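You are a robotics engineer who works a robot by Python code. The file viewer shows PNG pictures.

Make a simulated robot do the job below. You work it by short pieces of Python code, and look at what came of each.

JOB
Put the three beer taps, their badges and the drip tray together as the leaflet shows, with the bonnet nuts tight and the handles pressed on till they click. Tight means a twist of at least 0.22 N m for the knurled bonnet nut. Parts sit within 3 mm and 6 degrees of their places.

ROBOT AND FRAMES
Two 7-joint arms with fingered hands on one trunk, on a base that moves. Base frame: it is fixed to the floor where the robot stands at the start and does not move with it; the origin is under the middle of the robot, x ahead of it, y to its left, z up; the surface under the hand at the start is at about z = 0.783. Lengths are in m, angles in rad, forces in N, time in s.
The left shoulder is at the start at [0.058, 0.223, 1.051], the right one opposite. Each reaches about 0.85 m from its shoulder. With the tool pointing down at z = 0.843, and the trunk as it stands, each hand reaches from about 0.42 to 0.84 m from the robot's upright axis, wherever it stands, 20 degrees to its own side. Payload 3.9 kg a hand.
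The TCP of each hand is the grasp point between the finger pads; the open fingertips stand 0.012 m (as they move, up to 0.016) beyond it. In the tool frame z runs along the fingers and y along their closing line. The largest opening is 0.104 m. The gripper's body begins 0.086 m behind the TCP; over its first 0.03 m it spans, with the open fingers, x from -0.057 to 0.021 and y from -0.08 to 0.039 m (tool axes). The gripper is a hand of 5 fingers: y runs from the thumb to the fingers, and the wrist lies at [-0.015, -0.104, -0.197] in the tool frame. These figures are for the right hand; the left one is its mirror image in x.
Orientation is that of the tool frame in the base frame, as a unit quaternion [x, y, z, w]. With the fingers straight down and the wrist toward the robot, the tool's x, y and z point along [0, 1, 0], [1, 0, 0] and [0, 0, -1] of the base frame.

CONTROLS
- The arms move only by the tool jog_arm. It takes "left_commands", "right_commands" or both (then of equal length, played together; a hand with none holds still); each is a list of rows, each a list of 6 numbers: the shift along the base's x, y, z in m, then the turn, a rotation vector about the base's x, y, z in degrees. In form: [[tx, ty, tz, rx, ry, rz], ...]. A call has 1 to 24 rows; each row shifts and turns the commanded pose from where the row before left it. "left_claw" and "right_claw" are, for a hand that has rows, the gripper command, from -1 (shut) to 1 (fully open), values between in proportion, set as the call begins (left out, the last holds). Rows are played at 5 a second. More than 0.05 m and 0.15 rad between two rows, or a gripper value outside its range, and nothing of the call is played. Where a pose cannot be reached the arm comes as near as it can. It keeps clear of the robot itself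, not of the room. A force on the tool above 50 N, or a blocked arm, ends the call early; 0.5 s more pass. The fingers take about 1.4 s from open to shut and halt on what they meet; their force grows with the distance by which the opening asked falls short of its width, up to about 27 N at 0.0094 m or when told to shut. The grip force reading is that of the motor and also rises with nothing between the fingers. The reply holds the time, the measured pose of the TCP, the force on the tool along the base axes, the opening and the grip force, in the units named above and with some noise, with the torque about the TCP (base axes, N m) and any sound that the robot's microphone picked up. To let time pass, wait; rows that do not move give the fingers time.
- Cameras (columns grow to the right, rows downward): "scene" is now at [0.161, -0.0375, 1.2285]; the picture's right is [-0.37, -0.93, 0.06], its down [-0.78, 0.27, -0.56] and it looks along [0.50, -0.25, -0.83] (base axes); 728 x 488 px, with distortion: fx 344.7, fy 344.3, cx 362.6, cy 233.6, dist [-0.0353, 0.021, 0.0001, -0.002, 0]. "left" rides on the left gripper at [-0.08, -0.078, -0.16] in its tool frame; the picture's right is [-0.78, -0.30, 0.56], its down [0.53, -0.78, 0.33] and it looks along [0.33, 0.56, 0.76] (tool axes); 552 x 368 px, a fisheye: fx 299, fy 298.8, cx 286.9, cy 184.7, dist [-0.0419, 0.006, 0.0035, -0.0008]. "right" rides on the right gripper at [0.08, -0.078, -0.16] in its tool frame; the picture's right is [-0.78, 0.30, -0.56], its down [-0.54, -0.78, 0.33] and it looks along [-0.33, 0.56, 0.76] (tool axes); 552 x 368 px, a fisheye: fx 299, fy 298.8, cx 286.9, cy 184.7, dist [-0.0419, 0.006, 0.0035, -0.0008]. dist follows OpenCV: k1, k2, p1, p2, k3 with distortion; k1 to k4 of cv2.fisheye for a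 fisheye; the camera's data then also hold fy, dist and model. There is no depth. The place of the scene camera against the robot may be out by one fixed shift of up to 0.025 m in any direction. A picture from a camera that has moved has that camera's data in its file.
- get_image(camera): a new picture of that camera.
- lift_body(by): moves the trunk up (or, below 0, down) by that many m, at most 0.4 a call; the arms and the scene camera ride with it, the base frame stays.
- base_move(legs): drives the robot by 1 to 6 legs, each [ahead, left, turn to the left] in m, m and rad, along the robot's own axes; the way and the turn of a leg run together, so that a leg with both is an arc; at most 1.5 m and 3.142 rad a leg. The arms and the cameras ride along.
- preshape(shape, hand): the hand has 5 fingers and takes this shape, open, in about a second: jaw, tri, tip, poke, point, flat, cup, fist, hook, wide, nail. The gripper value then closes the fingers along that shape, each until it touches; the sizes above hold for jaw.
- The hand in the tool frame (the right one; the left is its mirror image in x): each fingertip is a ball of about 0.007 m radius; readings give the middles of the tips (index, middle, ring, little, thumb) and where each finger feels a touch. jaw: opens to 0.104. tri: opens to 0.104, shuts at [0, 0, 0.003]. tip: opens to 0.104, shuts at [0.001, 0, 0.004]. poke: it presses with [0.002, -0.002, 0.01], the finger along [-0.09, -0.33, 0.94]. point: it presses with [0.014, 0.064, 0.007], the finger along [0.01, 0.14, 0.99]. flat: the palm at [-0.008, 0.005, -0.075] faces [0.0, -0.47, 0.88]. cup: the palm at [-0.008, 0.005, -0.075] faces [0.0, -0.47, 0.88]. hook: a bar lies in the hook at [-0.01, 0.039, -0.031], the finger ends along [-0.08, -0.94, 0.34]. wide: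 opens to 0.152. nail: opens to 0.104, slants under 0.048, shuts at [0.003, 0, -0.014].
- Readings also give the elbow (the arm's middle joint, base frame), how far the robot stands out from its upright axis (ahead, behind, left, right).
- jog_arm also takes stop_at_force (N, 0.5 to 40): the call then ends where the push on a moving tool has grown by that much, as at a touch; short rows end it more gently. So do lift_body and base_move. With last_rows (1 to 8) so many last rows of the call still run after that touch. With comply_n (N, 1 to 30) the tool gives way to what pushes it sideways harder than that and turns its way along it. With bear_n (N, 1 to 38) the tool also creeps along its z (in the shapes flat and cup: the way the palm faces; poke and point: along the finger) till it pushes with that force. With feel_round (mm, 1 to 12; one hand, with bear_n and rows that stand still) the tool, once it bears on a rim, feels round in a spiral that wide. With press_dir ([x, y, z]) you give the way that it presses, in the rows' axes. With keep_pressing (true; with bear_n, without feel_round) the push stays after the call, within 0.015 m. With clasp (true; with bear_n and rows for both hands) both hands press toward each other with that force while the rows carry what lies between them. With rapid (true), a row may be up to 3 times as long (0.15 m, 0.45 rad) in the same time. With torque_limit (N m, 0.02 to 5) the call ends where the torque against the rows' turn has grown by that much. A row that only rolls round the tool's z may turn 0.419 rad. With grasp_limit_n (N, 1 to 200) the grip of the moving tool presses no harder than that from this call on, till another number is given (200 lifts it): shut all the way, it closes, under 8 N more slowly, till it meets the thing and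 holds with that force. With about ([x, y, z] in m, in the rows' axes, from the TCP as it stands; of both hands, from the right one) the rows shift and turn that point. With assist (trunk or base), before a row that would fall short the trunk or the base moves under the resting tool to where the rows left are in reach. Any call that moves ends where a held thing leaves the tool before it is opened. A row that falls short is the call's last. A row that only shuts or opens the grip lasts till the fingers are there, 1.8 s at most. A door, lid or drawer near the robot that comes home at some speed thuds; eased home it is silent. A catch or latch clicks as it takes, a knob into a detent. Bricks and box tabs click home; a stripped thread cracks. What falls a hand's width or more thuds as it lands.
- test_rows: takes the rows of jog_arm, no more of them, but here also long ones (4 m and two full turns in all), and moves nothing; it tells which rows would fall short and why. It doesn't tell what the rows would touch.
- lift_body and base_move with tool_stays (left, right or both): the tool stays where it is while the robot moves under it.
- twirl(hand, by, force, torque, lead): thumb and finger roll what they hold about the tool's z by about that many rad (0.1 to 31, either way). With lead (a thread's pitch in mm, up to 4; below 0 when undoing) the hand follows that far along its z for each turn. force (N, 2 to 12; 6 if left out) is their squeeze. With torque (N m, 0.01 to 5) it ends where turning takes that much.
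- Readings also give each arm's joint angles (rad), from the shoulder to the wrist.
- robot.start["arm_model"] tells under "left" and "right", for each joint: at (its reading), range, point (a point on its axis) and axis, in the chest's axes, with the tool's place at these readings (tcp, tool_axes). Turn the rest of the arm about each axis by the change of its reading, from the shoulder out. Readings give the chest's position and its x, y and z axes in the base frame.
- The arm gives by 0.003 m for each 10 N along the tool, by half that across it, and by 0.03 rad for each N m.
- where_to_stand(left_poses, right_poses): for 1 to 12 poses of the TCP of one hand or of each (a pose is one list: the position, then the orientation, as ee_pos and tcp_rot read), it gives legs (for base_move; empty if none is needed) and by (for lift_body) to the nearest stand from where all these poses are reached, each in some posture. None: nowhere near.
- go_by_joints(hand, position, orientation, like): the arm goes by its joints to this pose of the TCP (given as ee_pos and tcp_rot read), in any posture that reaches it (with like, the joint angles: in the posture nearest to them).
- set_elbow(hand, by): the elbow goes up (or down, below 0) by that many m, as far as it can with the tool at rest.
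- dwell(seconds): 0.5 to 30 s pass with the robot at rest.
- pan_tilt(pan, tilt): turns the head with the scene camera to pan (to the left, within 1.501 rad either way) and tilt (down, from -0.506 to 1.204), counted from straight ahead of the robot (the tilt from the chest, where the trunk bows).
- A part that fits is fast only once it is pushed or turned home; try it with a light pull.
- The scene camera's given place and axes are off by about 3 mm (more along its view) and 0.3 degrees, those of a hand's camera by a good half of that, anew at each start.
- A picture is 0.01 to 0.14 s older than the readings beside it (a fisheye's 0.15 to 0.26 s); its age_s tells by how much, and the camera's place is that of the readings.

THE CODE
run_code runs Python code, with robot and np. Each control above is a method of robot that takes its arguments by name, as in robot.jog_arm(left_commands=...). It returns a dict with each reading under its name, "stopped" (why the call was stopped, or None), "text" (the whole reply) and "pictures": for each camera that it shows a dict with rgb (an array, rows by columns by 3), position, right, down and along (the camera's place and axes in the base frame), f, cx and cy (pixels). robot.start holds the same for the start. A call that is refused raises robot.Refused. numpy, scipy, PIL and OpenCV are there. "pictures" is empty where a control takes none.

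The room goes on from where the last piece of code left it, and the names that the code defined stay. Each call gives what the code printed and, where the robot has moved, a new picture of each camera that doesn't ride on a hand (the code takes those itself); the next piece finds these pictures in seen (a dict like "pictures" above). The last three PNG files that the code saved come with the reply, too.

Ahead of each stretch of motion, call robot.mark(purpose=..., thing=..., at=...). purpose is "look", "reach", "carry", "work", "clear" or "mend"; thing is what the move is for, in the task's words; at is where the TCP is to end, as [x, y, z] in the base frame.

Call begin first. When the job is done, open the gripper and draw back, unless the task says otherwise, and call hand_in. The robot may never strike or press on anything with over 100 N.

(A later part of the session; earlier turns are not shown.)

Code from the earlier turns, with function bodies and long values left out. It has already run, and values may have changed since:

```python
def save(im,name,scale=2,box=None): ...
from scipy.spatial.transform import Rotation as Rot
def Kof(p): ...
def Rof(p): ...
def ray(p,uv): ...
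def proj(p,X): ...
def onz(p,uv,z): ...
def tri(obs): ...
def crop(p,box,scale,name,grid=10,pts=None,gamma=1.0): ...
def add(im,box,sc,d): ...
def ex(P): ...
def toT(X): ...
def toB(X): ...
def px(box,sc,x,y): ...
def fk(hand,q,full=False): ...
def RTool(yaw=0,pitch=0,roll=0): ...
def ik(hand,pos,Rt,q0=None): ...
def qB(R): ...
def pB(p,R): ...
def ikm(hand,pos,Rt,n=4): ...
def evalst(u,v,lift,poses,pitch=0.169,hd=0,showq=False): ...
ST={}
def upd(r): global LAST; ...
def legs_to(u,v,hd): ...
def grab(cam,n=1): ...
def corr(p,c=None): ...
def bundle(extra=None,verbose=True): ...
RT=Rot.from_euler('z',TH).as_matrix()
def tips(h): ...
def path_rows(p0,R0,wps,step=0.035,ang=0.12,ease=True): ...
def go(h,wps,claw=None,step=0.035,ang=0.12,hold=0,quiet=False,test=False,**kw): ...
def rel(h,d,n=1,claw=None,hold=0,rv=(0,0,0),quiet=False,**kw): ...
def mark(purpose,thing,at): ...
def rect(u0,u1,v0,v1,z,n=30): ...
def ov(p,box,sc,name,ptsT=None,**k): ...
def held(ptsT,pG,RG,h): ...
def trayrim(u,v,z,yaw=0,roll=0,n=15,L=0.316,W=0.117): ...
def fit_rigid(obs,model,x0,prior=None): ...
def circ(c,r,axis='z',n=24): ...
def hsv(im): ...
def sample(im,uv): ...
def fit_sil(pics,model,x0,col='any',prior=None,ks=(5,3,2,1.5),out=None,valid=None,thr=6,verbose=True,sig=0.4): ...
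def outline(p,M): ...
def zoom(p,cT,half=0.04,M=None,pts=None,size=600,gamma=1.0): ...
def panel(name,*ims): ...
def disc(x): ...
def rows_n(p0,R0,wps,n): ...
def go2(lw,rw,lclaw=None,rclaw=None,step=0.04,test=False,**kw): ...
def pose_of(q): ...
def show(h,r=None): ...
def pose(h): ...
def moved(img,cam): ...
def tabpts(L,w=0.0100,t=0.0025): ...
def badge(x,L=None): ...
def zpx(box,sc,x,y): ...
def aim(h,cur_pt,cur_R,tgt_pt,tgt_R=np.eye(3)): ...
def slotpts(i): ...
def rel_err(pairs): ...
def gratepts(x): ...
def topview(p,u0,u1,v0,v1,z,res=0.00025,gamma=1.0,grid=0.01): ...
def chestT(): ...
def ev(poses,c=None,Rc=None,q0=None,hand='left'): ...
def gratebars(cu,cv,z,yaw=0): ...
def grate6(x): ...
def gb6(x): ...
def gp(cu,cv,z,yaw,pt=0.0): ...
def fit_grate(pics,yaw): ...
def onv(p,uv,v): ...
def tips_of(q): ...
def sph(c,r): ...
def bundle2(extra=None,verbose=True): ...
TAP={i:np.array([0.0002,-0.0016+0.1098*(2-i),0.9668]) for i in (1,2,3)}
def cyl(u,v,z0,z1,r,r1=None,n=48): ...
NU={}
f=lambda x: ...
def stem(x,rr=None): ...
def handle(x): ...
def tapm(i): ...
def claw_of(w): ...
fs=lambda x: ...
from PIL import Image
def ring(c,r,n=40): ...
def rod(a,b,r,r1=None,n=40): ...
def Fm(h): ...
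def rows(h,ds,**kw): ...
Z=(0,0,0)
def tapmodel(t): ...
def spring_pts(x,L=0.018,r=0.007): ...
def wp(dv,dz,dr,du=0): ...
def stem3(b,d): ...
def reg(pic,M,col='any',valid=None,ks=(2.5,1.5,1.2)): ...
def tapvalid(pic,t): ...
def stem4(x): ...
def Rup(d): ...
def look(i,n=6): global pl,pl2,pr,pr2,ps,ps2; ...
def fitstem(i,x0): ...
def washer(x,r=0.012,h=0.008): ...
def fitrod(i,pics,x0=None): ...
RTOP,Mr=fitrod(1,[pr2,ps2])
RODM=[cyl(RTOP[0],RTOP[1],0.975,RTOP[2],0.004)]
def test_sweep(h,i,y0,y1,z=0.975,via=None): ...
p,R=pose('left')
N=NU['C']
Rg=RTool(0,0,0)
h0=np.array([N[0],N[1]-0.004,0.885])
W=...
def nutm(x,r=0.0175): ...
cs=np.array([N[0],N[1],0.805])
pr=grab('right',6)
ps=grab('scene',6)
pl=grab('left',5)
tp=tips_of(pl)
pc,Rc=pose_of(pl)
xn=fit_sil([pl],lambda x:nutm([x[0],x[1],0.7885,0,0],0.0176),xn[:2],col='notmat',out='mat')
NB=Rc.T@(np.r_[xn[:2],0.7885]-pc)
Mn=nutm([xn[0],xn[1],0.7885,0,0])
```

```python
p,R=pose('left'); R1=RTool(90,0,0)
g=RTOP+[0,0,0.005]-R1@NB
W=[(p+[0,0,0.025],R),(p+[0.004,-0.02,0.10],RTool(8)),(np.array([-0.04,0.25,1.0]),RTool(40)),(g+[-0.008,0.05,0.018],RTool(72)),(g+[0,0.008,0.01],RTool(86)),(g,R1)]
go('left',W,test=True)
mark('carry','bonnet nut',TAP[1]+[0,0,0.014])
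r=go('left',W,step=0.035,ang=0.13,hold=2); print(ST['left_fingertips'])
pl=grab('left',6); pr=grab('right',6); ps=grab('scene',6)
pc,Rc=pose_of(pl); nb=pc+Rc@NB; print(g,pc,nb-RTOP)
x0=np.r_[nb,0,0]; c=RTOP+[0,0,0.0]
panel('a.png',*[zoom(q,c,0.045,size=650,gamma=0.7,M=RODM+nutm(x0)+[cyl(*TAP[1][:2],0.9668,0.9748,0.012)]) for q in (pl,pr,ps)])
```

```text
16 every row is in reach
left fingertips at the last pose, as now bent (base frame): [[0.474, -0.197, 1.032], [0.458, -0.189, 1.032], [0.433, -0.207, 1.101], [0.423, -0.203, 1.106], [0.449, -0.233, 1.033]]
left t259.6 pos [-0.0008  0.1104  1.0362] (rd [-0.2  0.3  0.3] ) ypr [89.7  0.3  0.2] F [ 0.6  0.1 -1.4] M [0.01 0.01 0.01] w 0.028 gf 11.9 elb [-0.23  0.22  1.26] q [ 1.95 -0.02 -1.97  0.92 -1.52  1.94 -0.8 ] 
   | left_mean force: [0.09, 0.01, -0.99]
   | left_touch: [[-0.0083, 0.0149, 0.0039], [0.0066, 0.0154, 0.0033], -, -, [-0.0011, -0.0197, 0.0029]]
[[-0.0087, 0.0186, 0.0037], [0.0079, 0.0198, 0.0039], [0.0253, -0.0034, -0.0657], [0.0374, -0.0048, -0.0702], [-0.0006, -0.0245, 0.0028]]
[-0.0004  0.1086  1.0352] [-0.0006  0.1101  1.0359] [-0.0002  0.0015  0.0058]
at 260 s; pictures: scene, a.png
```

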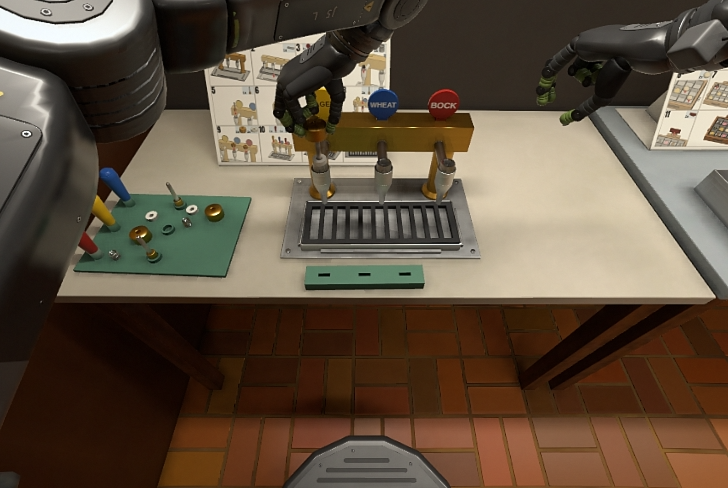

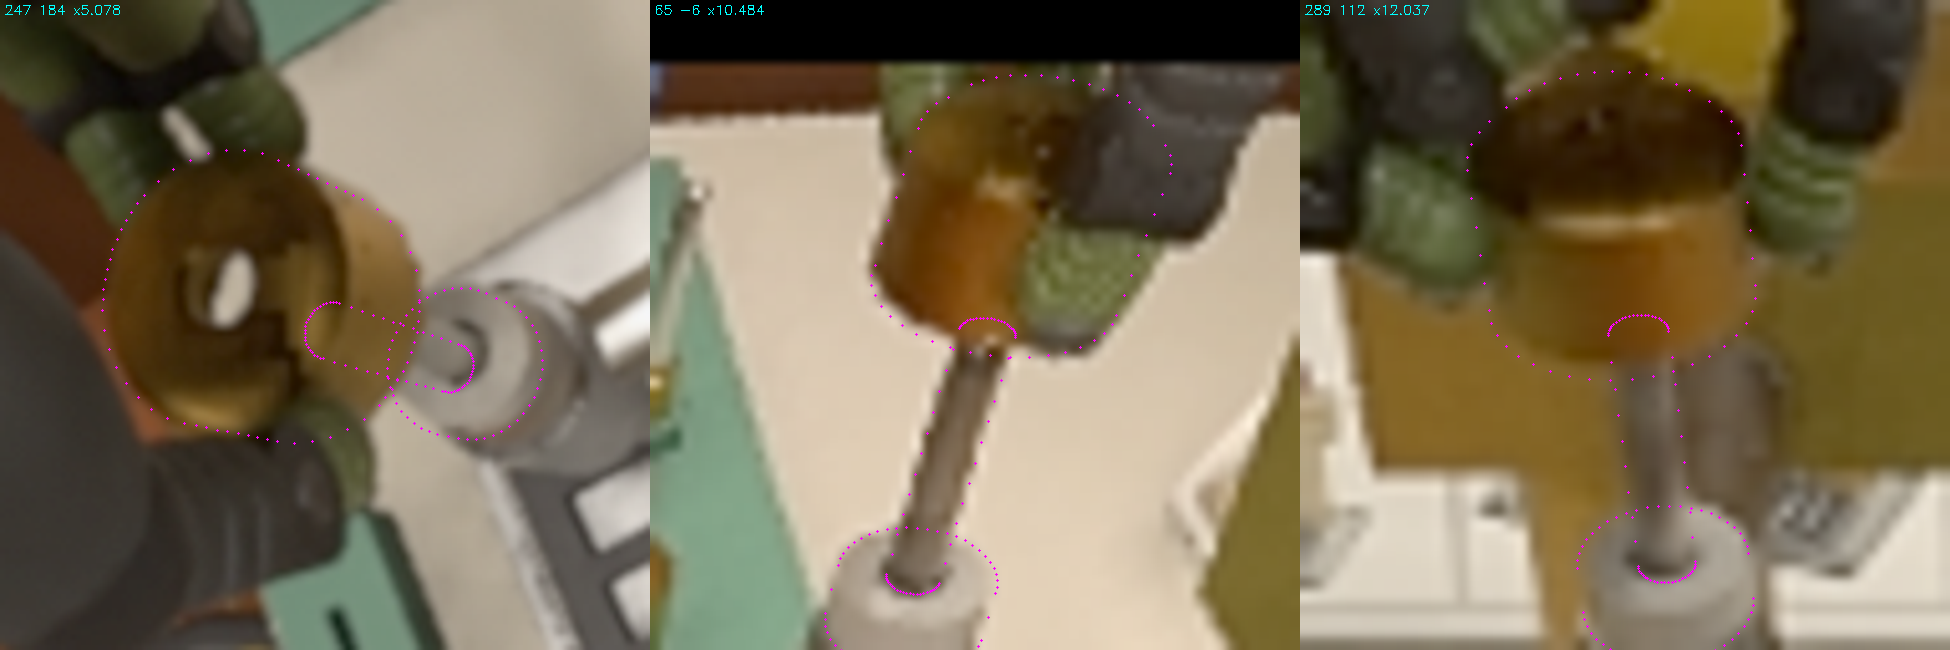

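```python
r=rows('left',[(0.0002,-0.0004,-0.006)]+[(0,0,-0.006)]*3+[Z,Z],stop_at_force=2.5)
pl=grab('left',6); pr=grab('right',6); ps=grab('scene',6)
pc,Rc=pose_of(pl); nb=pc+Rc@NB; print(pc,nb-RTOP)
x0=np.r_[nb,0,0]; c=RTOP+[0,0,-0.02]
panel('a.png',*[zoom(q,c,0.04,size=650,gamma=0.6,M=RODM+nutm(x0)+[cyl(*TAP[1][:2],0.9668,0.9748,0.012)]) for q in (pl,pr,ps)])
```

```text
left t261.3 pos [-0.0006  0.1083  1.0113] (rd [ 0.3  0.2 -0.8] ) ypr [89.7  0.4  0.2] F [ 0.2 -0.1 -0.3] M [-0.04 -0.01  0.  ] w 0.028 gf 11.8 elb [-0.23  0.22  1.24] q [ 1.91 -0.02 -1.98  0.93 -1.53  1.92 -0.77] 
   | left_mean force: [-0.26, 0.68, -0.93]
   | left_touch: [[-0.0087, 0.0151, 0.0031], [0.006, 0.0144, 0.0039], -, -, [-0.0014, -0.0189, 0.0031]]
   Fm(T) [-0.5   0.52 -0.93]
[-0.0009  0.1081  1.0121] [-0.0005 -0.0004 -0.0181]
at 261 s; pictures: scene, a.png
```

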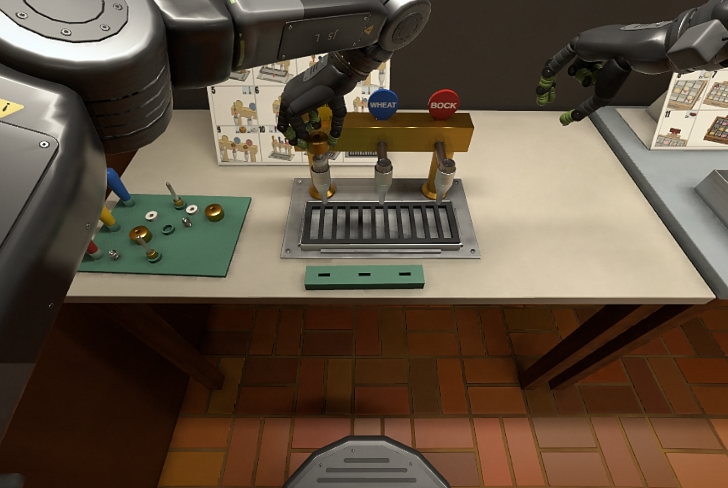

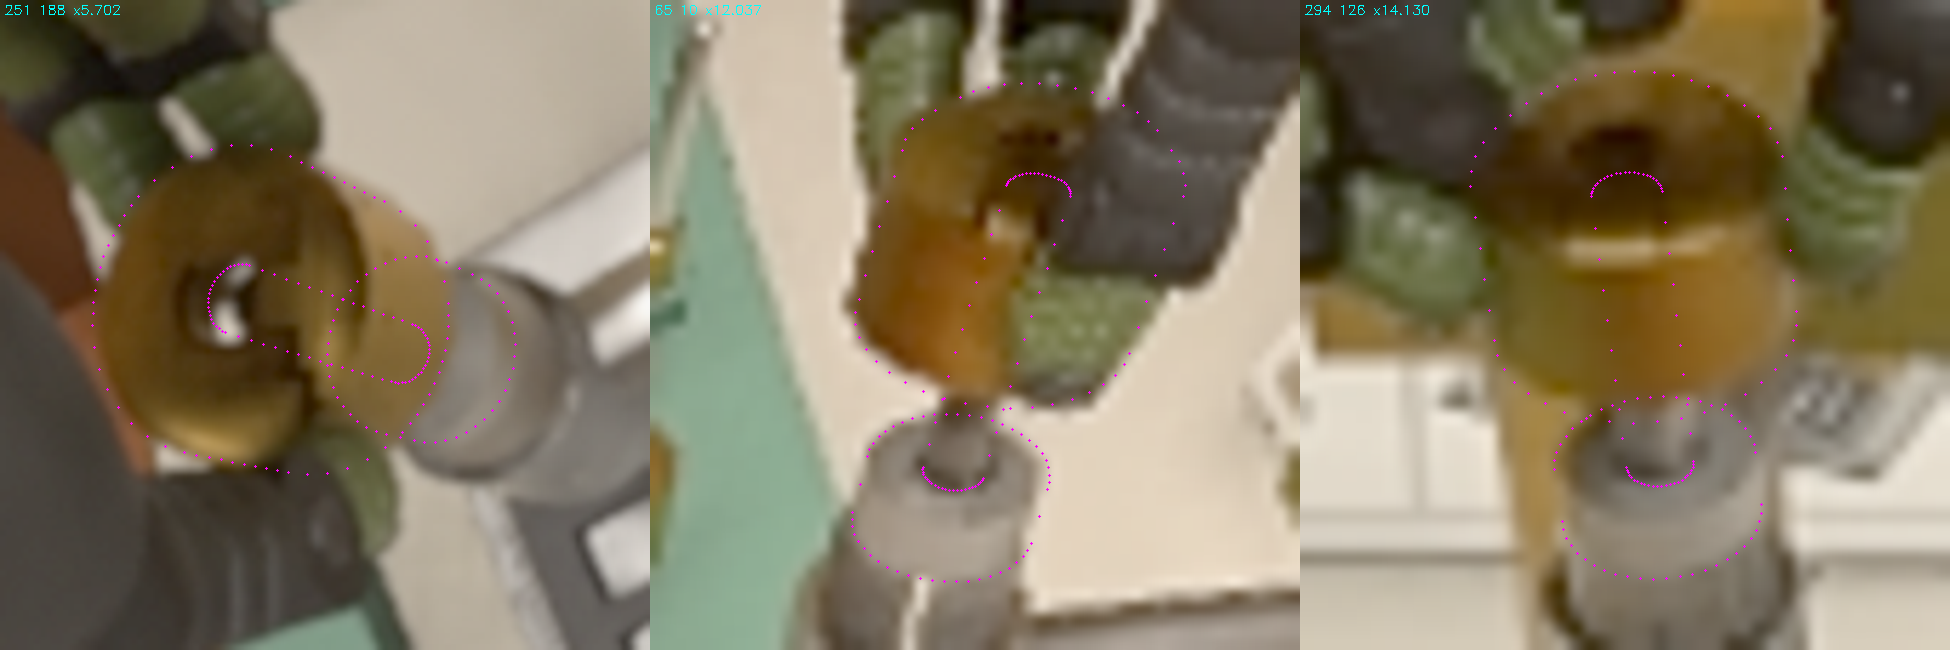

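```python
r=rows('left',[(0.0003,0.0003,-0.003),(0,0,-0.003),(0,0,-0.003)]+[(0,0,-0.005)]*3+[(0,0,-0.003)]*6+[Z,Z],stop_at_force=3)
pl=grab('left',6); pr=grab('right',6); ps=grab('scene',6)
pc,Rc=pose_of(pl); nb=pc+Rc@NB; print(pc,nb-TAP[1])
x0=np.r_[nb,0,0]; c=TAP[1]+[0,0,0.012]
panel('a.png',*[zoom(q,c,0.045,size=650,gamma=0.6,M=nutm(x0)+tapmodel(TAP[1])) for q in (pl,pr,ps)])
```

```text
left t264.0 pos [0.0001 0.1086 0.9784] (rd [ 0.5 -0.3  0. ] ) ypr [89.6  0.4  0.2] F [-0.1  0.2 -1. ] M [ 0.03 -0.01 -0.03] w 0.0284 gf 12.2 elb [-0.22  0.22  1.23] q [ 1.86 -0.02 -2.    0.94 -1.55  1.87 -0.74] STOP: stopped in row 11 (left hand): the force on the tool changed by as much as was asked; the commanded pose now lies on the row's line, as far along as the tool got
   | left_touch: [[-0.008, 0.015, 0.0034], [0.0057, 0.0143, 0.0033], -, -, [-0.0008, -0.0192, 0.0039]]
   | stopped in row 11 (left hand): the force on the tool changed by as much as was asked; the commanded pose now lies on the row's line, as far along as the tool got
   Fm(T) [-0.08  0.18 -1.  ]
[-0.0003  0.109   0.9784] [-0.0008 -0.0002 -0.0046]
at 264 s; pictures: scene, a.png
```

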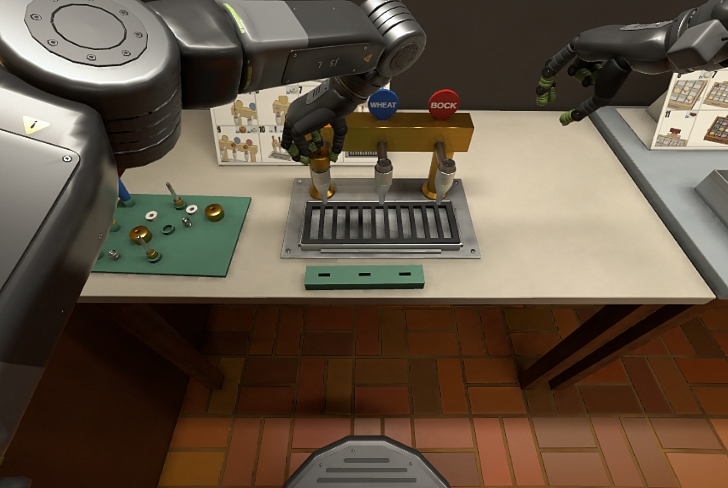

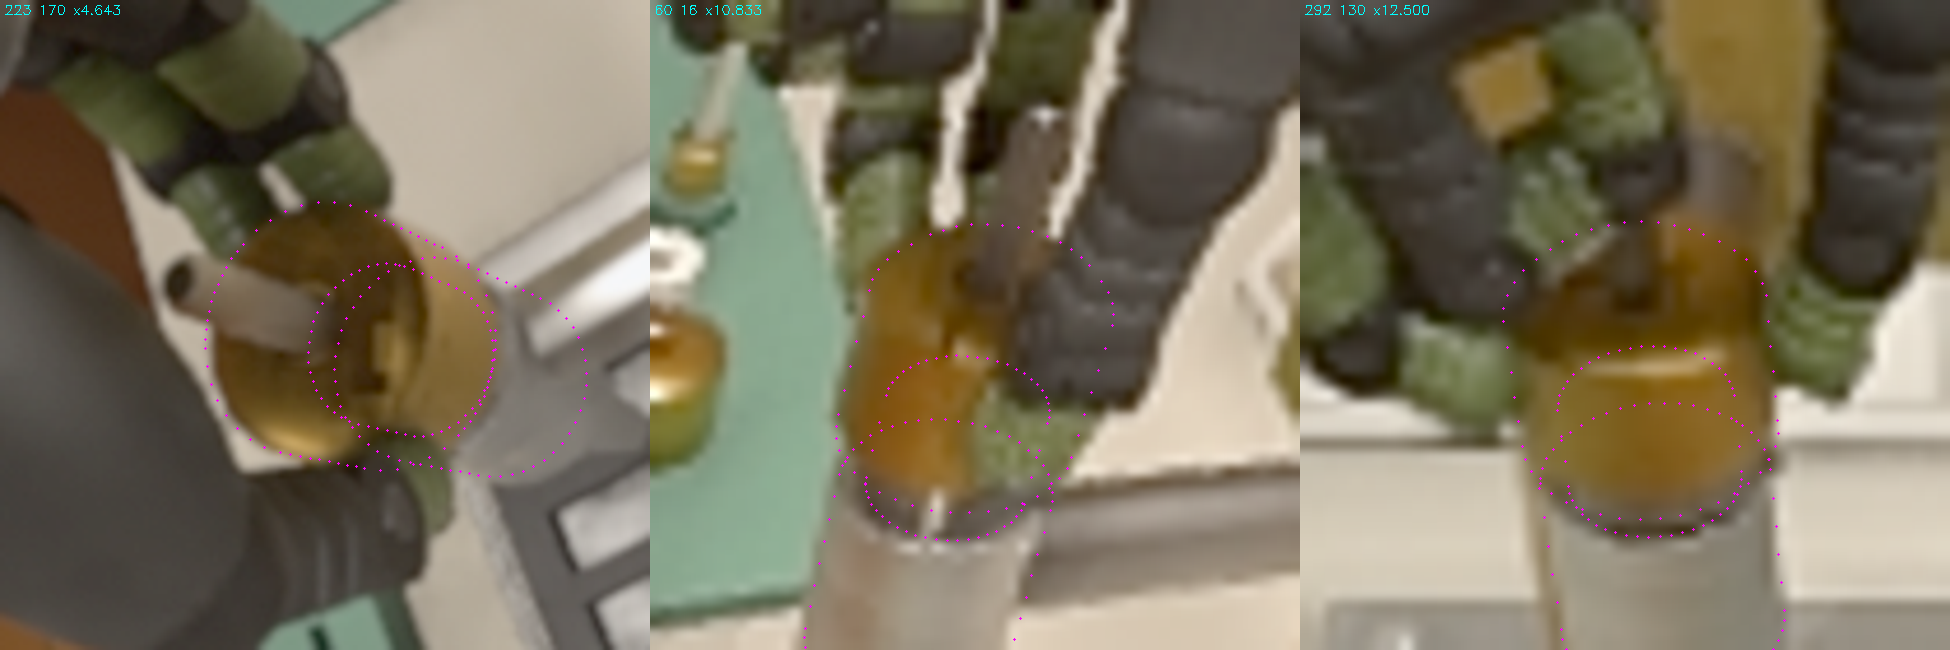

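```python
mark('work','bonnet nut',TAP[1]+[0,0,0.004])
def Mz(h): return (RT.T@np.array(ST[h+'_torque']))[2]
r=rows('left',[Z,Z]+[(0,0,0,0,0,-16)]*8+[Z,Z],bear_n=3,torque_limit=0.2)
print(r['text'][:300]); print(ST['left_fingertips'],Mz('left'))
pl=grab('left',6); pr=grab('right',6); ps=grab('scene',6)
pc,Rc=pose_of(pl); nb=pc+Rc@NB; print(pc,nb-TAP[1])
x0=np.r_[TAP[1]+[0,0,-0.004],0,0]
panel('a.png',*[zoom(q,c,0.045,size=650,gamma=0.6,M=nutm(x0)+tapmodel(TAP[1])) for q in (pl,pr,ps)])
```

```text
left t266.7 pos [0.0003 0.1079 0.9787] (rd [-0.1  0.7 -1. ] ) ypr [-38.4   0.3   0.7] F [ 3.3 -1.1  2.5] M [-0.09 -0.02  0.02] w 0.0266 gf 11.9 elb [-0.27  0.41  1.22] q [ 1.88  0.6  -1.9   1.58 -1.59  0.77 -2.77] 
   | left_mean force: [1.28, -2.96, 2.07]
   | left_touch: [[-0.0084, 0.0158, 0.0052], [0.0077, 0.0166, 0.0049], -, -, [-0.0001, -0.0186, 0.0037]]
   Fm(T) [ 2.33 -2.23  2.07]
clock: 266.7
left_ee_pos: [0.4589, -0.2114, 0.9777]
left_tcp_rot: [0.969, 0.248, 0.006, 0.002]
left_ft_force: [2.6, -2.3, 2.5]
left_mean force: [1.28, -2.96, 2.07]
left_torque: [-0.09, 0.02, 0.02]
left_gripper_width: 0.0266
left_gripper_force: 11.9
left_shape: tri
left_fingertips: [[-0.0092, 0.0196,
[[-0.0092, 0.0196, 0.0048], [0.0087, 0.0211, 0.0045], [0.0253, -0.0034, -0.0657], [0.0374, -0.0048, -0.0702], [0.0005, -0.0229, 0.0025]] 0.02
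[0.0004 0.1073 0.9797] [-0.0003  0.     -0.0033]
at 267 s; pictures: scene, a.png
```

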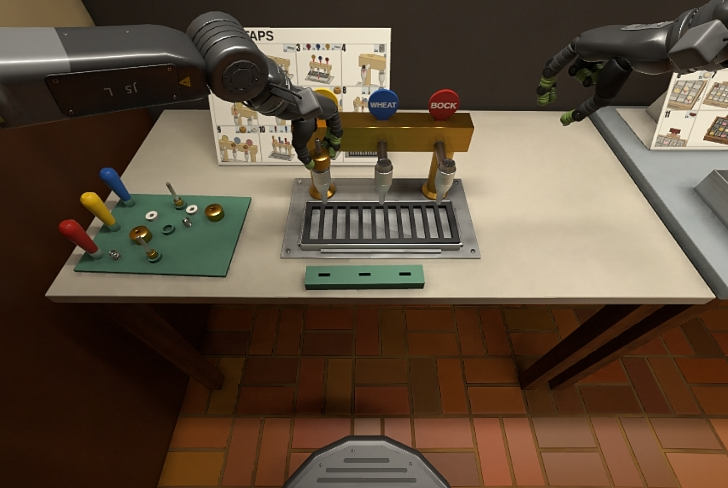

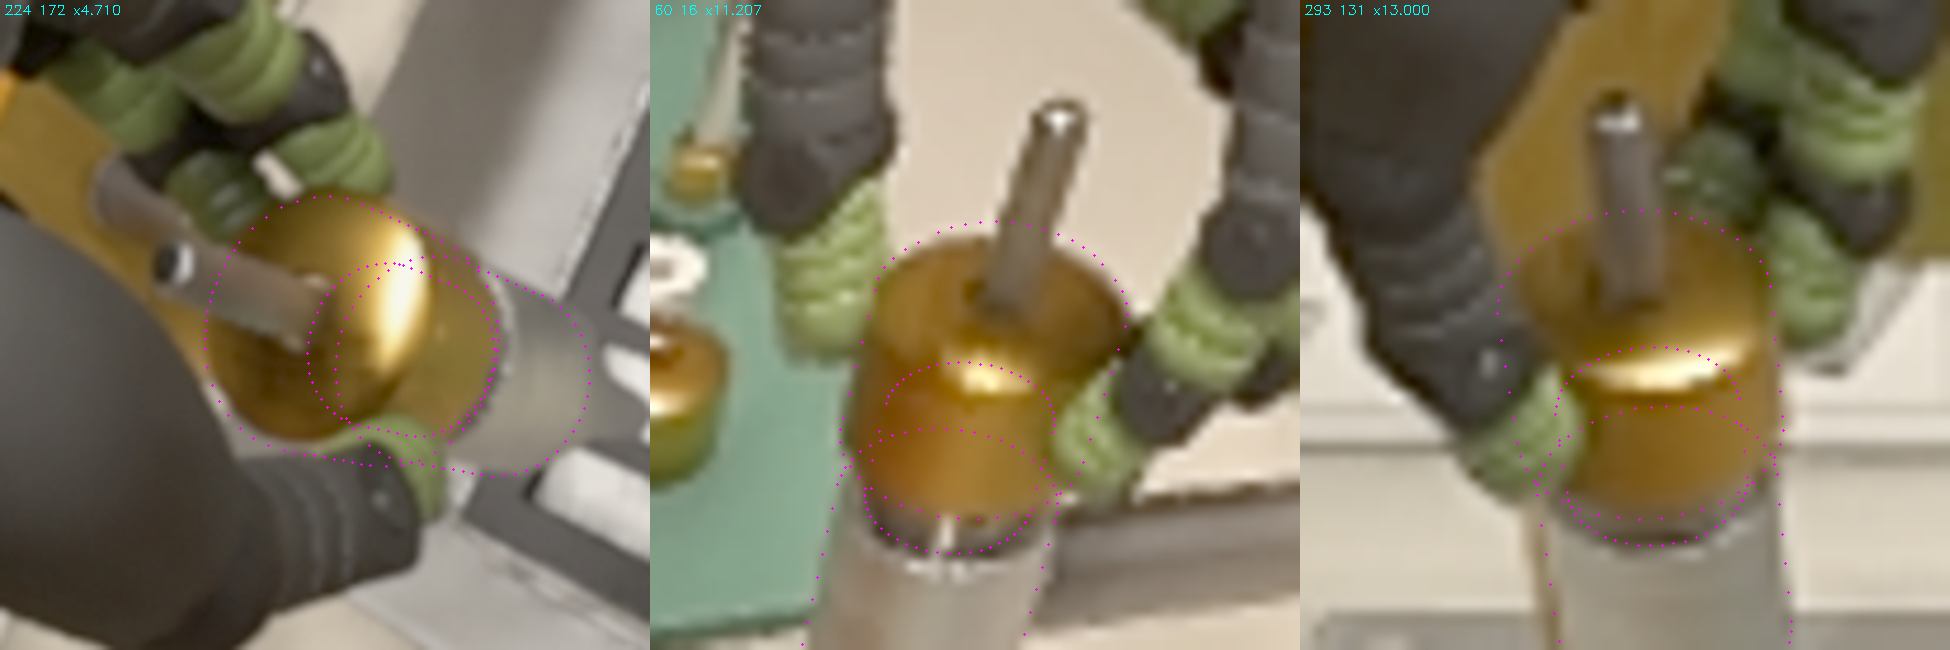

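```python
def yaw_of(h):
    R=pose(h)[1]; return np.degrees(np.arctan2(R[1,1],R[0,1]))
def back(h,axis,z,y0,w=0.041):
    "open, re-centre, wind back to yaw y0"
    p,R=pose(h); d=np.r_[np.array(axis[:2])-p[:2],z-p[2]]; d[:2]*=0.5
    a=y0-yaw_of(h); n=int(np.ceil(abs(a)/23.5))
    return rows(h,[Z,tuple(d)]+[(0,0,0,0,0,a/n)]*n,claw=claw_of(w))
def fwd(h,y1,lim=0.2,grip=12,bear=2.5,deg=20):
    a=y1-yaw_of(h); n=int(np.ceil(abs(a)/deg))
    kw=dict(bear_n=bear) if bear else {}
    r=rows(h,[Z]*5+[(0,0,0,0,0,a/n)]*n,claw=-1,grasp_limit_n=grip,torque_limit=lim,**kw); print('   Mz',Mz(h)); return r
def nutpic(i):
    t=TAP[i]; pr=grab('right',4); ps=grab('scene',4); m=np.vstack([ring(t-[0,0,0.0135],0.016)]+[ring(t-[0,0,d],0.0175)[::4] for d in ()])
    return np.hstack([zoom(pr,t,0.035,size=480,gamma=0.7,pts=m),zoom(ps,t,0.035,size=480,gamma=0.7,pts=m)])
ims=[nutpic(1)]
for k in range(2):
    r=back('left',TAP[1],0.9785-0.0008*k,100)
    if r['stopped']: break
    r=fwd('left',-39)
    ims.append(nutpic(1))
    if r['stopped']: break
Image.fromarray(np.vstack(ims)).save('a.png')
```

```text
left t270.6 pos [0.0009 0.1085 0.9778] (rd [ 0.2 -0.  -0.5] ) ypr [100.5   0.    0.1] F [-0.4 -0.9  0.1] M [0.03 0.01 0.  ] w 0.0412 gf 0.0 elb [-0.22  0.21  1.2 ] q [ 1.75 -0.05 -1.83  0.78 -1.67  2.01 -0.65] 
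   Fm(T) [-0.37 -0.92  0.1 ]
left t274.5 pos [0.0009 0.108  0.9759] (rd [-0.4  0.6 -0.7] ) ypr [-39.8   0.5   0.7] F [ 6.  -1.1  0. ] M [-0.04 -0.04  0.04] w 0.0275 gf 12.2 elb [-0.27  0.42  1.21] q [ 1.79  0.61 -1.79  1.57 -1.64  0.82 -2.82] 
   | left_touch: [[-0.0072, 0.0163, 0.0042], [0.0071, 0.0167, 0.0043], -, -, [-0.0003, -0.0182, 0.0027]]
   Fm(T) [ 5.98 -1.05  0.  ]
   Mz 0.04
left t277.9 pos [-0.0006  0.1089  0.9764] (rd [ 0.4  0.3 -0.6] ) ypr [100.5   0.2   0.1] F [ 0.6  0.5 -0.1] M [-0.02  0.01 -0.01] w 0.0405 gf 0.1 elb [-0.22  0.21  1.2 ] q [ 1.75 -0.05 -1.84  0.79 -1.66  2.   -0.65] 
   Fm(T) [ 0.57  0.46 -0.1 ]
left t281.8 pos [0.0003 0.1078 0.9753] (rd [ 0.3  0.1 -0.6] ) ypr [-39.3   0.2   0.5] F [ 6.  -2.   1.4] M [-0.04 -0.04  0.04] w 0.0264 gf 11.9 elb [-0.27  0.42  1.21] q [ 1.8   0.61 -1.8   1.57 -1.64  0.82 -2.8 ] 
   | left_touch: [[-0.0068, 0.0181, 0.0042], [0.0083, 0.0164, 0.0048], -, -, [-0.0001, -0.017, 0.0027]]
   Fm(T) [ 5.97 -2.04  1.4 ]
   Mz 0.04
at 282 s; pictures: scene, a.png
```

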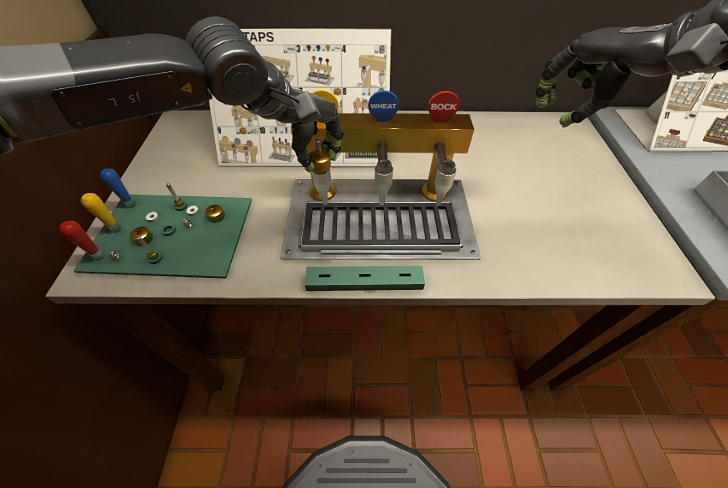

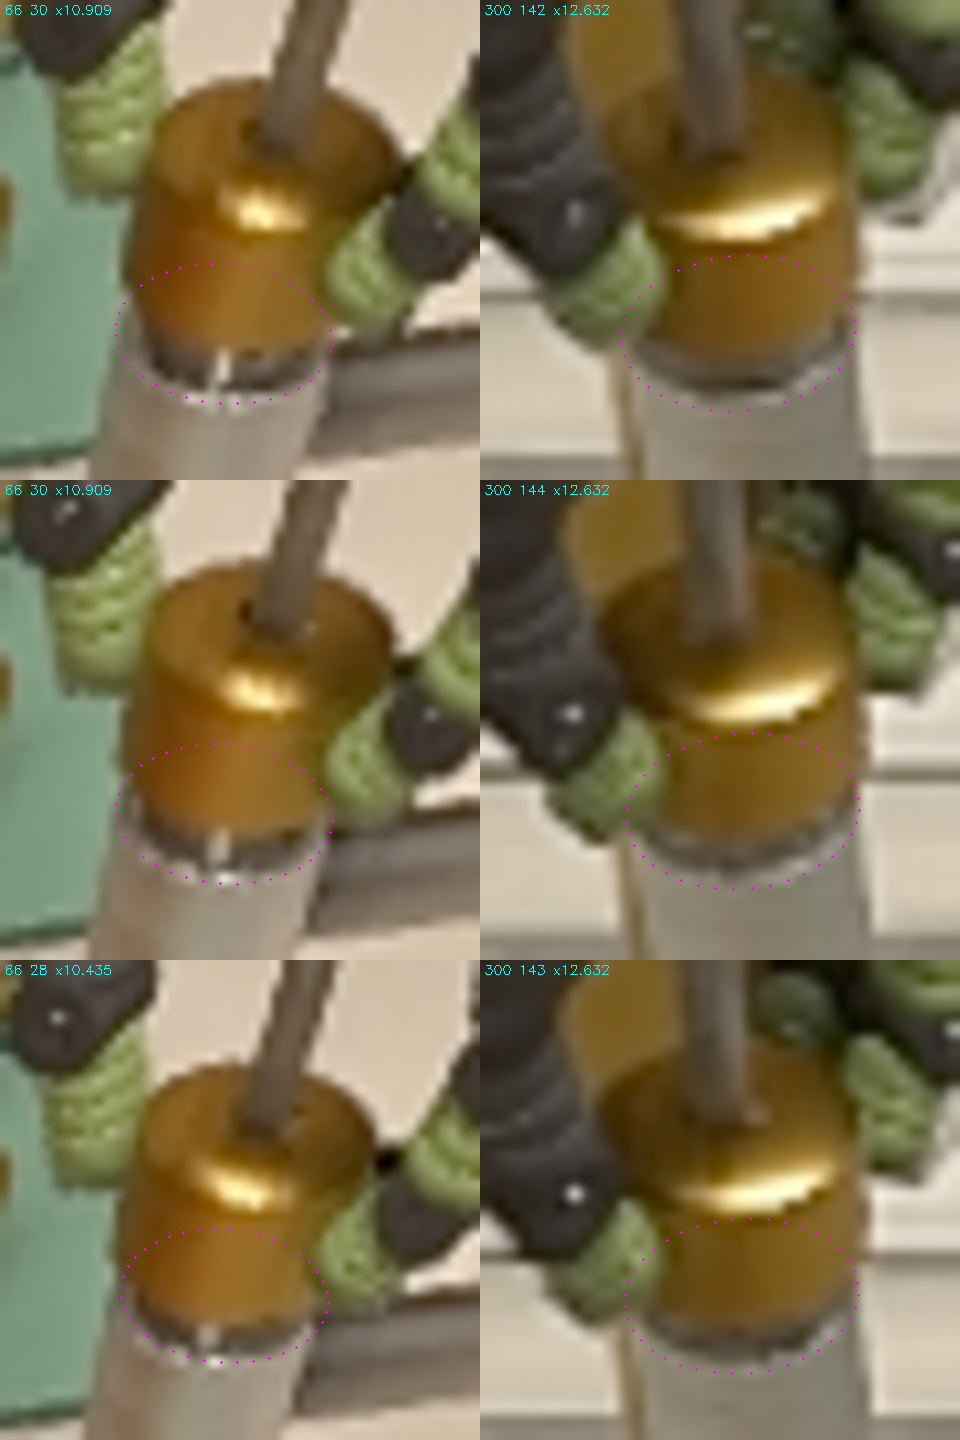

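```python
ims=[]; ax=TAP[1]+[0.002,-0.0008,0]
for k in range(3):
    r=back('left',ax,0.976-0.0011*k,100)
    if r['stopped']: break
    r=fwd('left',-39)
    ims.append(nutpic(1))
    if r['stopped']: break
Image.fromarray(np.vstack(ims)).save('a.png')
```

```text
left t285.7 pos [-0.      0.1102  0.9746] (rd [ 0.1  0.1 -0.5] ) ypr [100.5   0.3   0.3] F [ 0.4 -0.4  0.7] M [-0.01 -0.03 -0.02] w 0.0408 gf 0.0 elb [-0.22  0.21  1.2 ] q [ 1.76 -0.05 -1.87  0.78 -1.63  2.   -0.65] 
   Fm(T) [ 0.38 -0.38  0.7 ]
left t289.8 pos [0.0005 0.1082 0.9731] (rd [ 0.1  0.6 -0.7] ) ypr [-39.5   0.5   0.7] F [ 5.8 -1.9  0.8] M [-0.07 -0.05  0.04] w 0.0276 gf 11.9 elb [-0.27  0.42  1.21] q [ 1.81  0.61 -1.82  1.58 -1.63  0.8  -2.8 ] 
   | left_touch: [[-0.0069, 0.0156, 0.0037], [0.0068, 0.0155, 0.0055], -, -, [-0.0002, -0.0176, 0.0029]]
   Fm(T) [ 5.8  -1.89  0.8 ]
   Mz 0.04
left t293.0 pos [0.     0.1086 0.974 ] (rd [ 0.2 -0.1 -0.3] ) ypr [100.5   0.    0.3] F [-1.   0.   0.2] M [ 0.    0.   -0.01] w 0.0411 gf 0.1 elb [-0.22  0.21  1.19] q [ 1.74 -0.05 -1.82  0.78 -1.68  2.01 -0.66] 
   Fm(T) [-0.98  0.02  0.2 ]
left t297.0 pos [0.0005 0.1073 0.9726] (rd [ 0.8 -0.5 -0.5] ) ypr [-39.2   0.3   0.4] F [ 1.  -0.2  2.9] M [-0.    0.01  0.01] w 0.0271 gf 11.8 elb [-0.27  0.42  1.21] q [ 1.79  0.61 -1.78  1.57 -1.64  0.83 -2.8 ] 
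   | left_touch: [[-0.0077, 0.017, 0.0039], [0.0068, 0.0169, 0.0042], -, -, [-0.0004, -0.0177, 0.0031]]
   Fm(T) [ 0.97 -0.24  2.9 ]
   Mz 0.01
left t300.0 pos [0.0018 0.1087 0.973 ] (rd [ 0.1 -0.1 -1.2] ) ypr [100.5  -0.1   0.3] F [-0.1 -0.2 -0.3] M [ 0.    0.02 -0.02] w 0.0409 gf 0.0 elb [-0.22  0.21  1.19] q [ 1.71 -0.06 -1.77  0.76 -1.74  2.03 -0.67] 
   Fm(T) [-0.15 -0.17 -0.3 ]
left t303.9 pos [0.0005 0.1061 0.971 ] (rd [ 0.1  1.1 -1.2] ) ypr [-39.5   0.1   0.5] F [-2.6 -1.8  0.8] M [-0.    0.01  0.05] w 0.0289 gf 11.9 elb [-0.27  0.41  1.2 ] q [ 1.76  0.61 -1.76  1.56 -1.66  0.85 -2.82] 
   | left_touch: [[-0.007, 0.0161, 0.0029], [0.0062, 0.017, 0.0036], -, -, [0.0, -0.0183, 0.0031]]
   Fm(T) [-2.62 -1.76  0.8 ]
   Mz 0.05
at 304 s; pictures: scene, a.png
```

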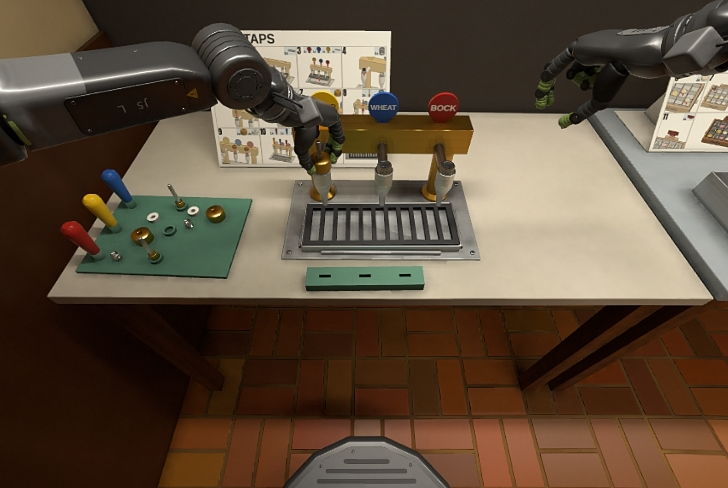

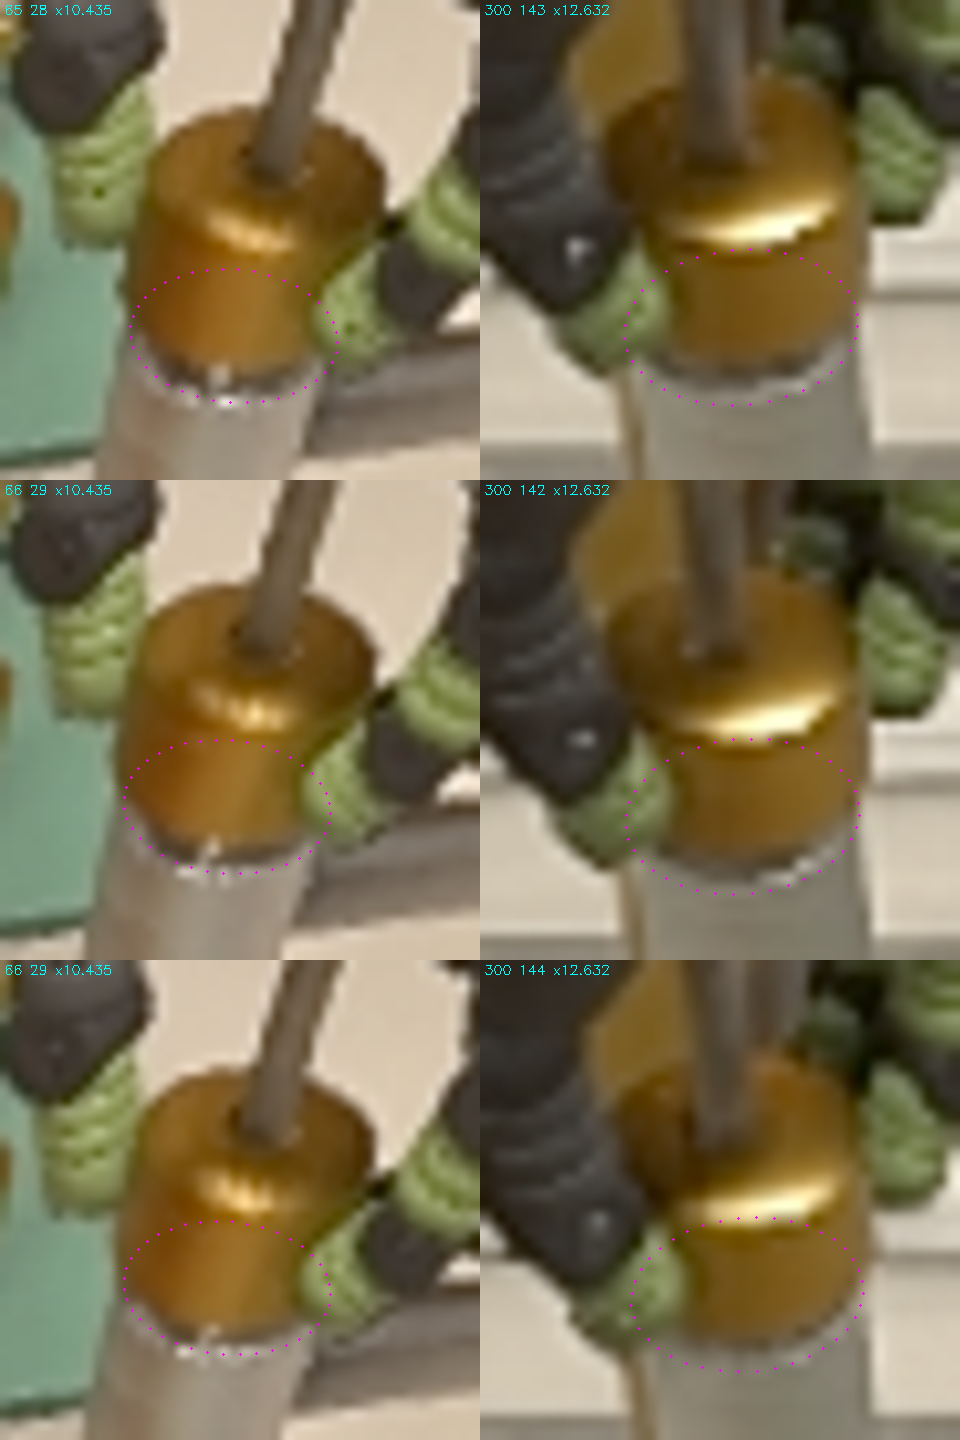

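```python
ims=[]; ax=TAP[1]+[0.001,-0.0005,0]
for k in range(3):
    r=back('left',ax,0.9728-0.001*k,100)
    if r['stopped']: break
    r=fwd('left',-39,grip=16,deg=18)
    ims.append(nutpic(1))
    if r['stopped']: break
print(r['text'][:200]); print([l for l in r['text'].split('\n') if 'trunk' in l or 'sound' in l])
Image.fromarray(np.vstack(ims)).save('a.png')
```

```text
left t307.3 pos [0.002  0.1087 0.9714] (rd [ 0.1 -0.2 -0.5] ) ypr [100.2   0.2   0.3] F [ 0.7 -0.2  0.1] M [ 0.01  0.02 -0.04] w 0.0401 gf 0.0 elb [-0.22  0.21  1.19] q [ 1.72 -0.06 -1.81  0.76 -1.7   2.01 -0.67] 
   Fm(T) [ 0.75 -0.23  0.1 ]
left t311.7 pos [0.0007 0.1056 0.9704] (rd [-0.5  0.6 -1.1] ) ypr [-39.3   0.1   0.5] F [-1.1 -2.   1.4] M [0.   0.   0.01] w 0.0269 gf 15.8 elb [-0.27  0.42  1.2 ] q [ 1.77  0.6  -1.79  1.56 -1.66  0.82 -2.8 ] 
   | left_touch: [[-0.0069, 0.0156, 0.003], [0.0073, 0.017, 0.0032], -, -, [-0.0006, -0.0184, 0.0021]]
   Fm(T) [-1.11 -1.99  1.4 ]
   Mz 0.01
left t314.8 pos [0.0017 0.1102 0.9708] (rd [-0.1 -0.3 -0.6] ) ypr [100.7   0.1   0.4] F [-0.3 -0.1 -0.3] M [ 0.    0.   -0.05] w 0.0404 gf 0.0 elb [-0.22  0.21  1.19] q [ 1.7  -0.05 -1.78  0.76 -1.74  2.02 -0.67] 
   Fm(T) [-0.28 -0.12 -0.3 ]
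left t319.1 pos [0.0008 0.1065 0.9686] (rd [ 0.2  0.4 -0.3] ) ypr [-39.4   0.1   0.5] F [-0.3 -5.4  0.6] M [-0.05 -0.06  0.13] w 0.0257 gf 16.1 elb [-0.27  0.42  1.2 ] q [ 1.76  0.61 -1.77  1.56 -1.66  0.83 -2.81] 
   | left_touch: [[-0.0072, 0.0155, 0.0042], [0.0083, 0.0161, 0.0035], -, -, [-0.0008, -0.0178, 0.0035]]
   Fm(T) [-0.3  -5.45  0.6 ]
   Mz 0.13
left t322.1 pos [0.0017 0.1113 0.9705] (rd [ 0.5 -0.6 -0.7] ) ypr [100.1   0.    0.2] F [-0.7 -0.2  0.5] M [-0.03 -0.01 -0.01] w 0.0406 gf 0.0 elb [-0.22  0.21  1.2 ] q [ 1.73 -0.05 -1.83  0.78 -1.68  2.   -0.66] 
   Fm(T) [-0.68 -0.18  0.5 ]
left t325.6 pos [0.0029 0.1104 0.9694] (rd [ 0.1 -0.1 -0.8] ) ypr [65.5  0.4  0.4] F [ 0.8 -1.1  2.1] M [-0.    0.03  0.22] w 0.0261 gf 15.6 elb [-0.22  0.27  1.22] q [ 1.81  0.13 -1.87  1.23 -1.82  1.76 -0.96] STOP: stopped in row 8 (left hand): the torque grew by the amount asked; the commanded pose is now the measured one
   | left_touch: [[-0.0069, 0.0129, 0.0044], [0.008, 0.0129, 0.0038], -, -, [-0.0038, -0.0214, 0.0032]]
   | stopped in row 8 (left hand): the torque grew by the amount asked; the commanded pose is now the measured one
   Fm(T) [ 0.78 -1.08  2.1 ]
   Mz 0.22
clock: 325.6
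left_ee_pos: [0.4621, -0.2109, 0.9686]
left_tcp_rot: [0.402, 0.916, 0.004, -0.002]
left_ft_force: [0.3, -1.3, 2.1]
left_torque: [0.01, 0.03, 0.22]
left_gripper_width: 0.0261
left_gripper_
['trunk travel left (down, up): [-0.279, 0.113]']
at 326 s; pictures: scene, a.png
```

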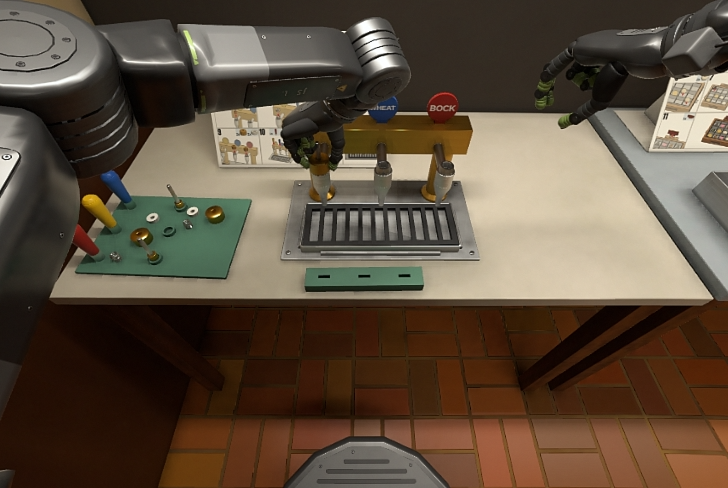

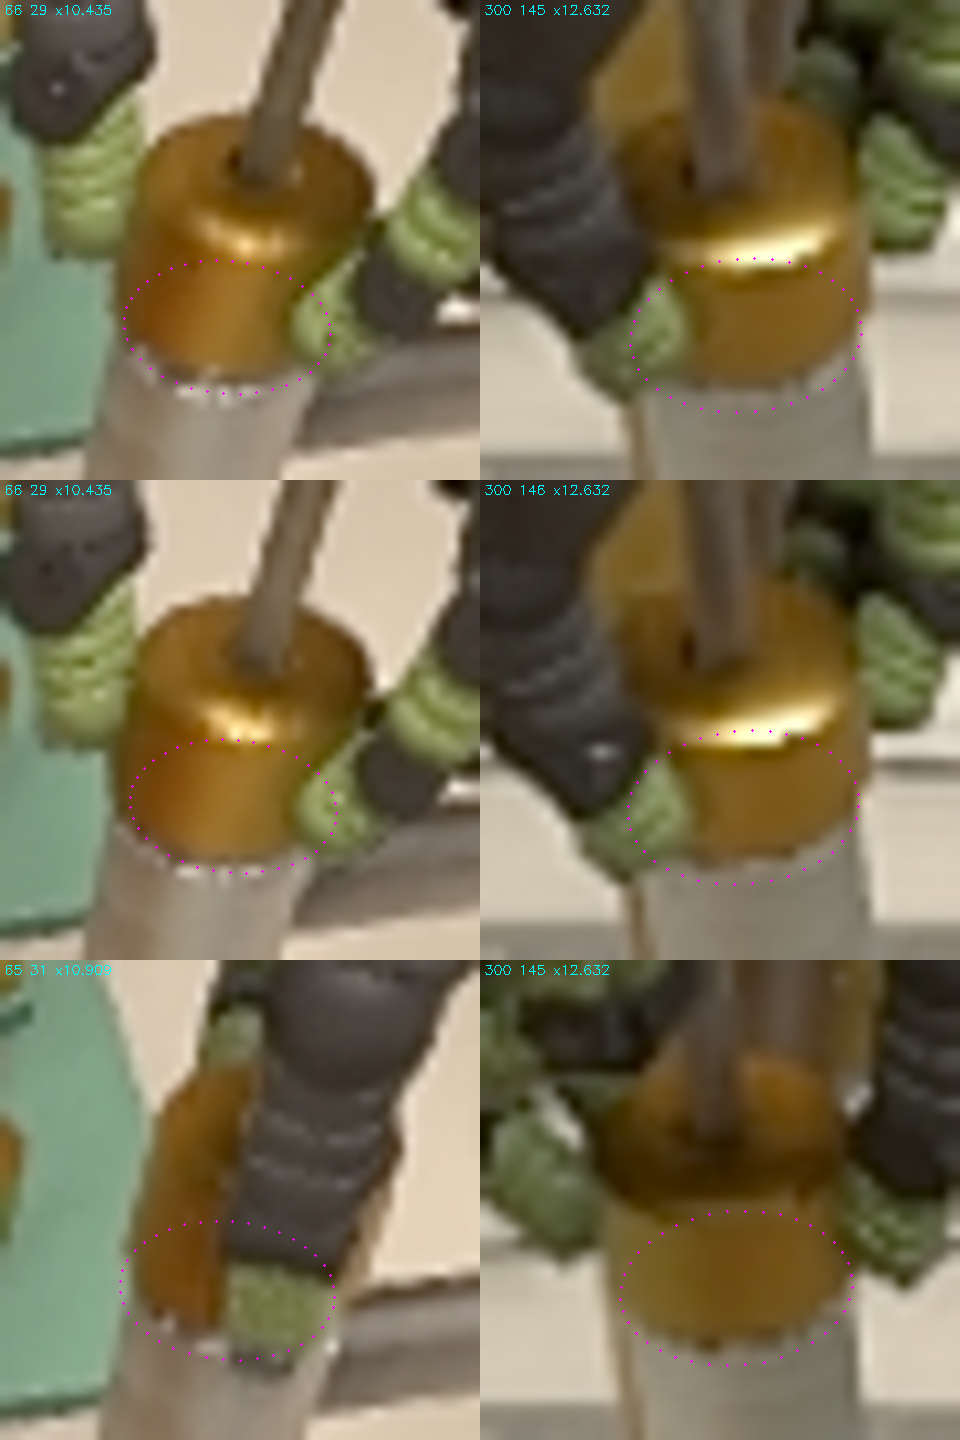

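```python
r=rows('left',[Z,Z]+[(0,0,0,0,0,-3)]*14,claw=-1,grasp_limit_n=24,torque_limit=0.14); print(Mz('left'),ST['left_fingertips'])
for k in range(1):
    r=upd(robot.dwell(seconds=0.5)); show('left'); print([l for l in r['text'].split('\n') if 'torque' in l or 'sound' in l or 'heard' in l])
Image.fromarray(nutpic(1)).save('a.png')
```

```text
left t327.1 pos [0.0031 0.1103 0.9689] (rd [-0.2 -0.4 -0.3] ) ypr [60.   0.4  0.6] F [ 0.7 -1.   0.2] M [ 0.01 -0.02  0.43] w 0.0239 gf 24.0 elb [-0.22  0.28  1.22] q [ 1.82  0.16 -1.88  1.28 -1.85  1.72 -1.02] STOP: stopped in row 6 (left hand): the torque grew by the amount asked; the commanded pose is now the measured one
   | left_touch: [[-0.0074, 0.0126, 0.0029], [0.0088, 0.0142, 0.0037], -, -, [-0.0006, -0.021, 0.0026]]
   | stopped in row 6 (left hand): the torque grew by the amount asked; the commanded pose is now the measured one
   Fm(T) [ 0.74 -0.99  0.2 ]
0.43 [[-0.0092, 0.0161, 0.0033], [0.0092, 0.0162, 0.0041], [0.0249, -0.0041, -0.0659], [0.0368, -0.0063, -0.071], [-0.0018, -0.0256, 0.0024]]
left t327.6 pos [0.0012 0.1152 0.969 ] (rd [ 0.  -0.4 -0.3] ) ypr [59.8  0.6  0.7] F [-3.2  6.3  0. ] M [ 0.05 -0.12 -0.03] w 0.0192 gf 24.2 elb [-0.22  0.28  1.22] q [ 1.82  0.16 -1.88  1.29 -1.85  1.72 -1.02] 
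   | left_mean force: [0.37, 2.96, 0.09]
   | left_touch: [[-0.0076, 0.0101, 0.0037], [0.0056, 0.0091, 0.0027], -, -, [0.0146, -0.0122, -0.0069]]
['left_torque: [0.0, -0.13, -0.03]', 'right_torque: [0.01, 0.02, 0.01]']
at 328 s; pictures: scene, a.png
```

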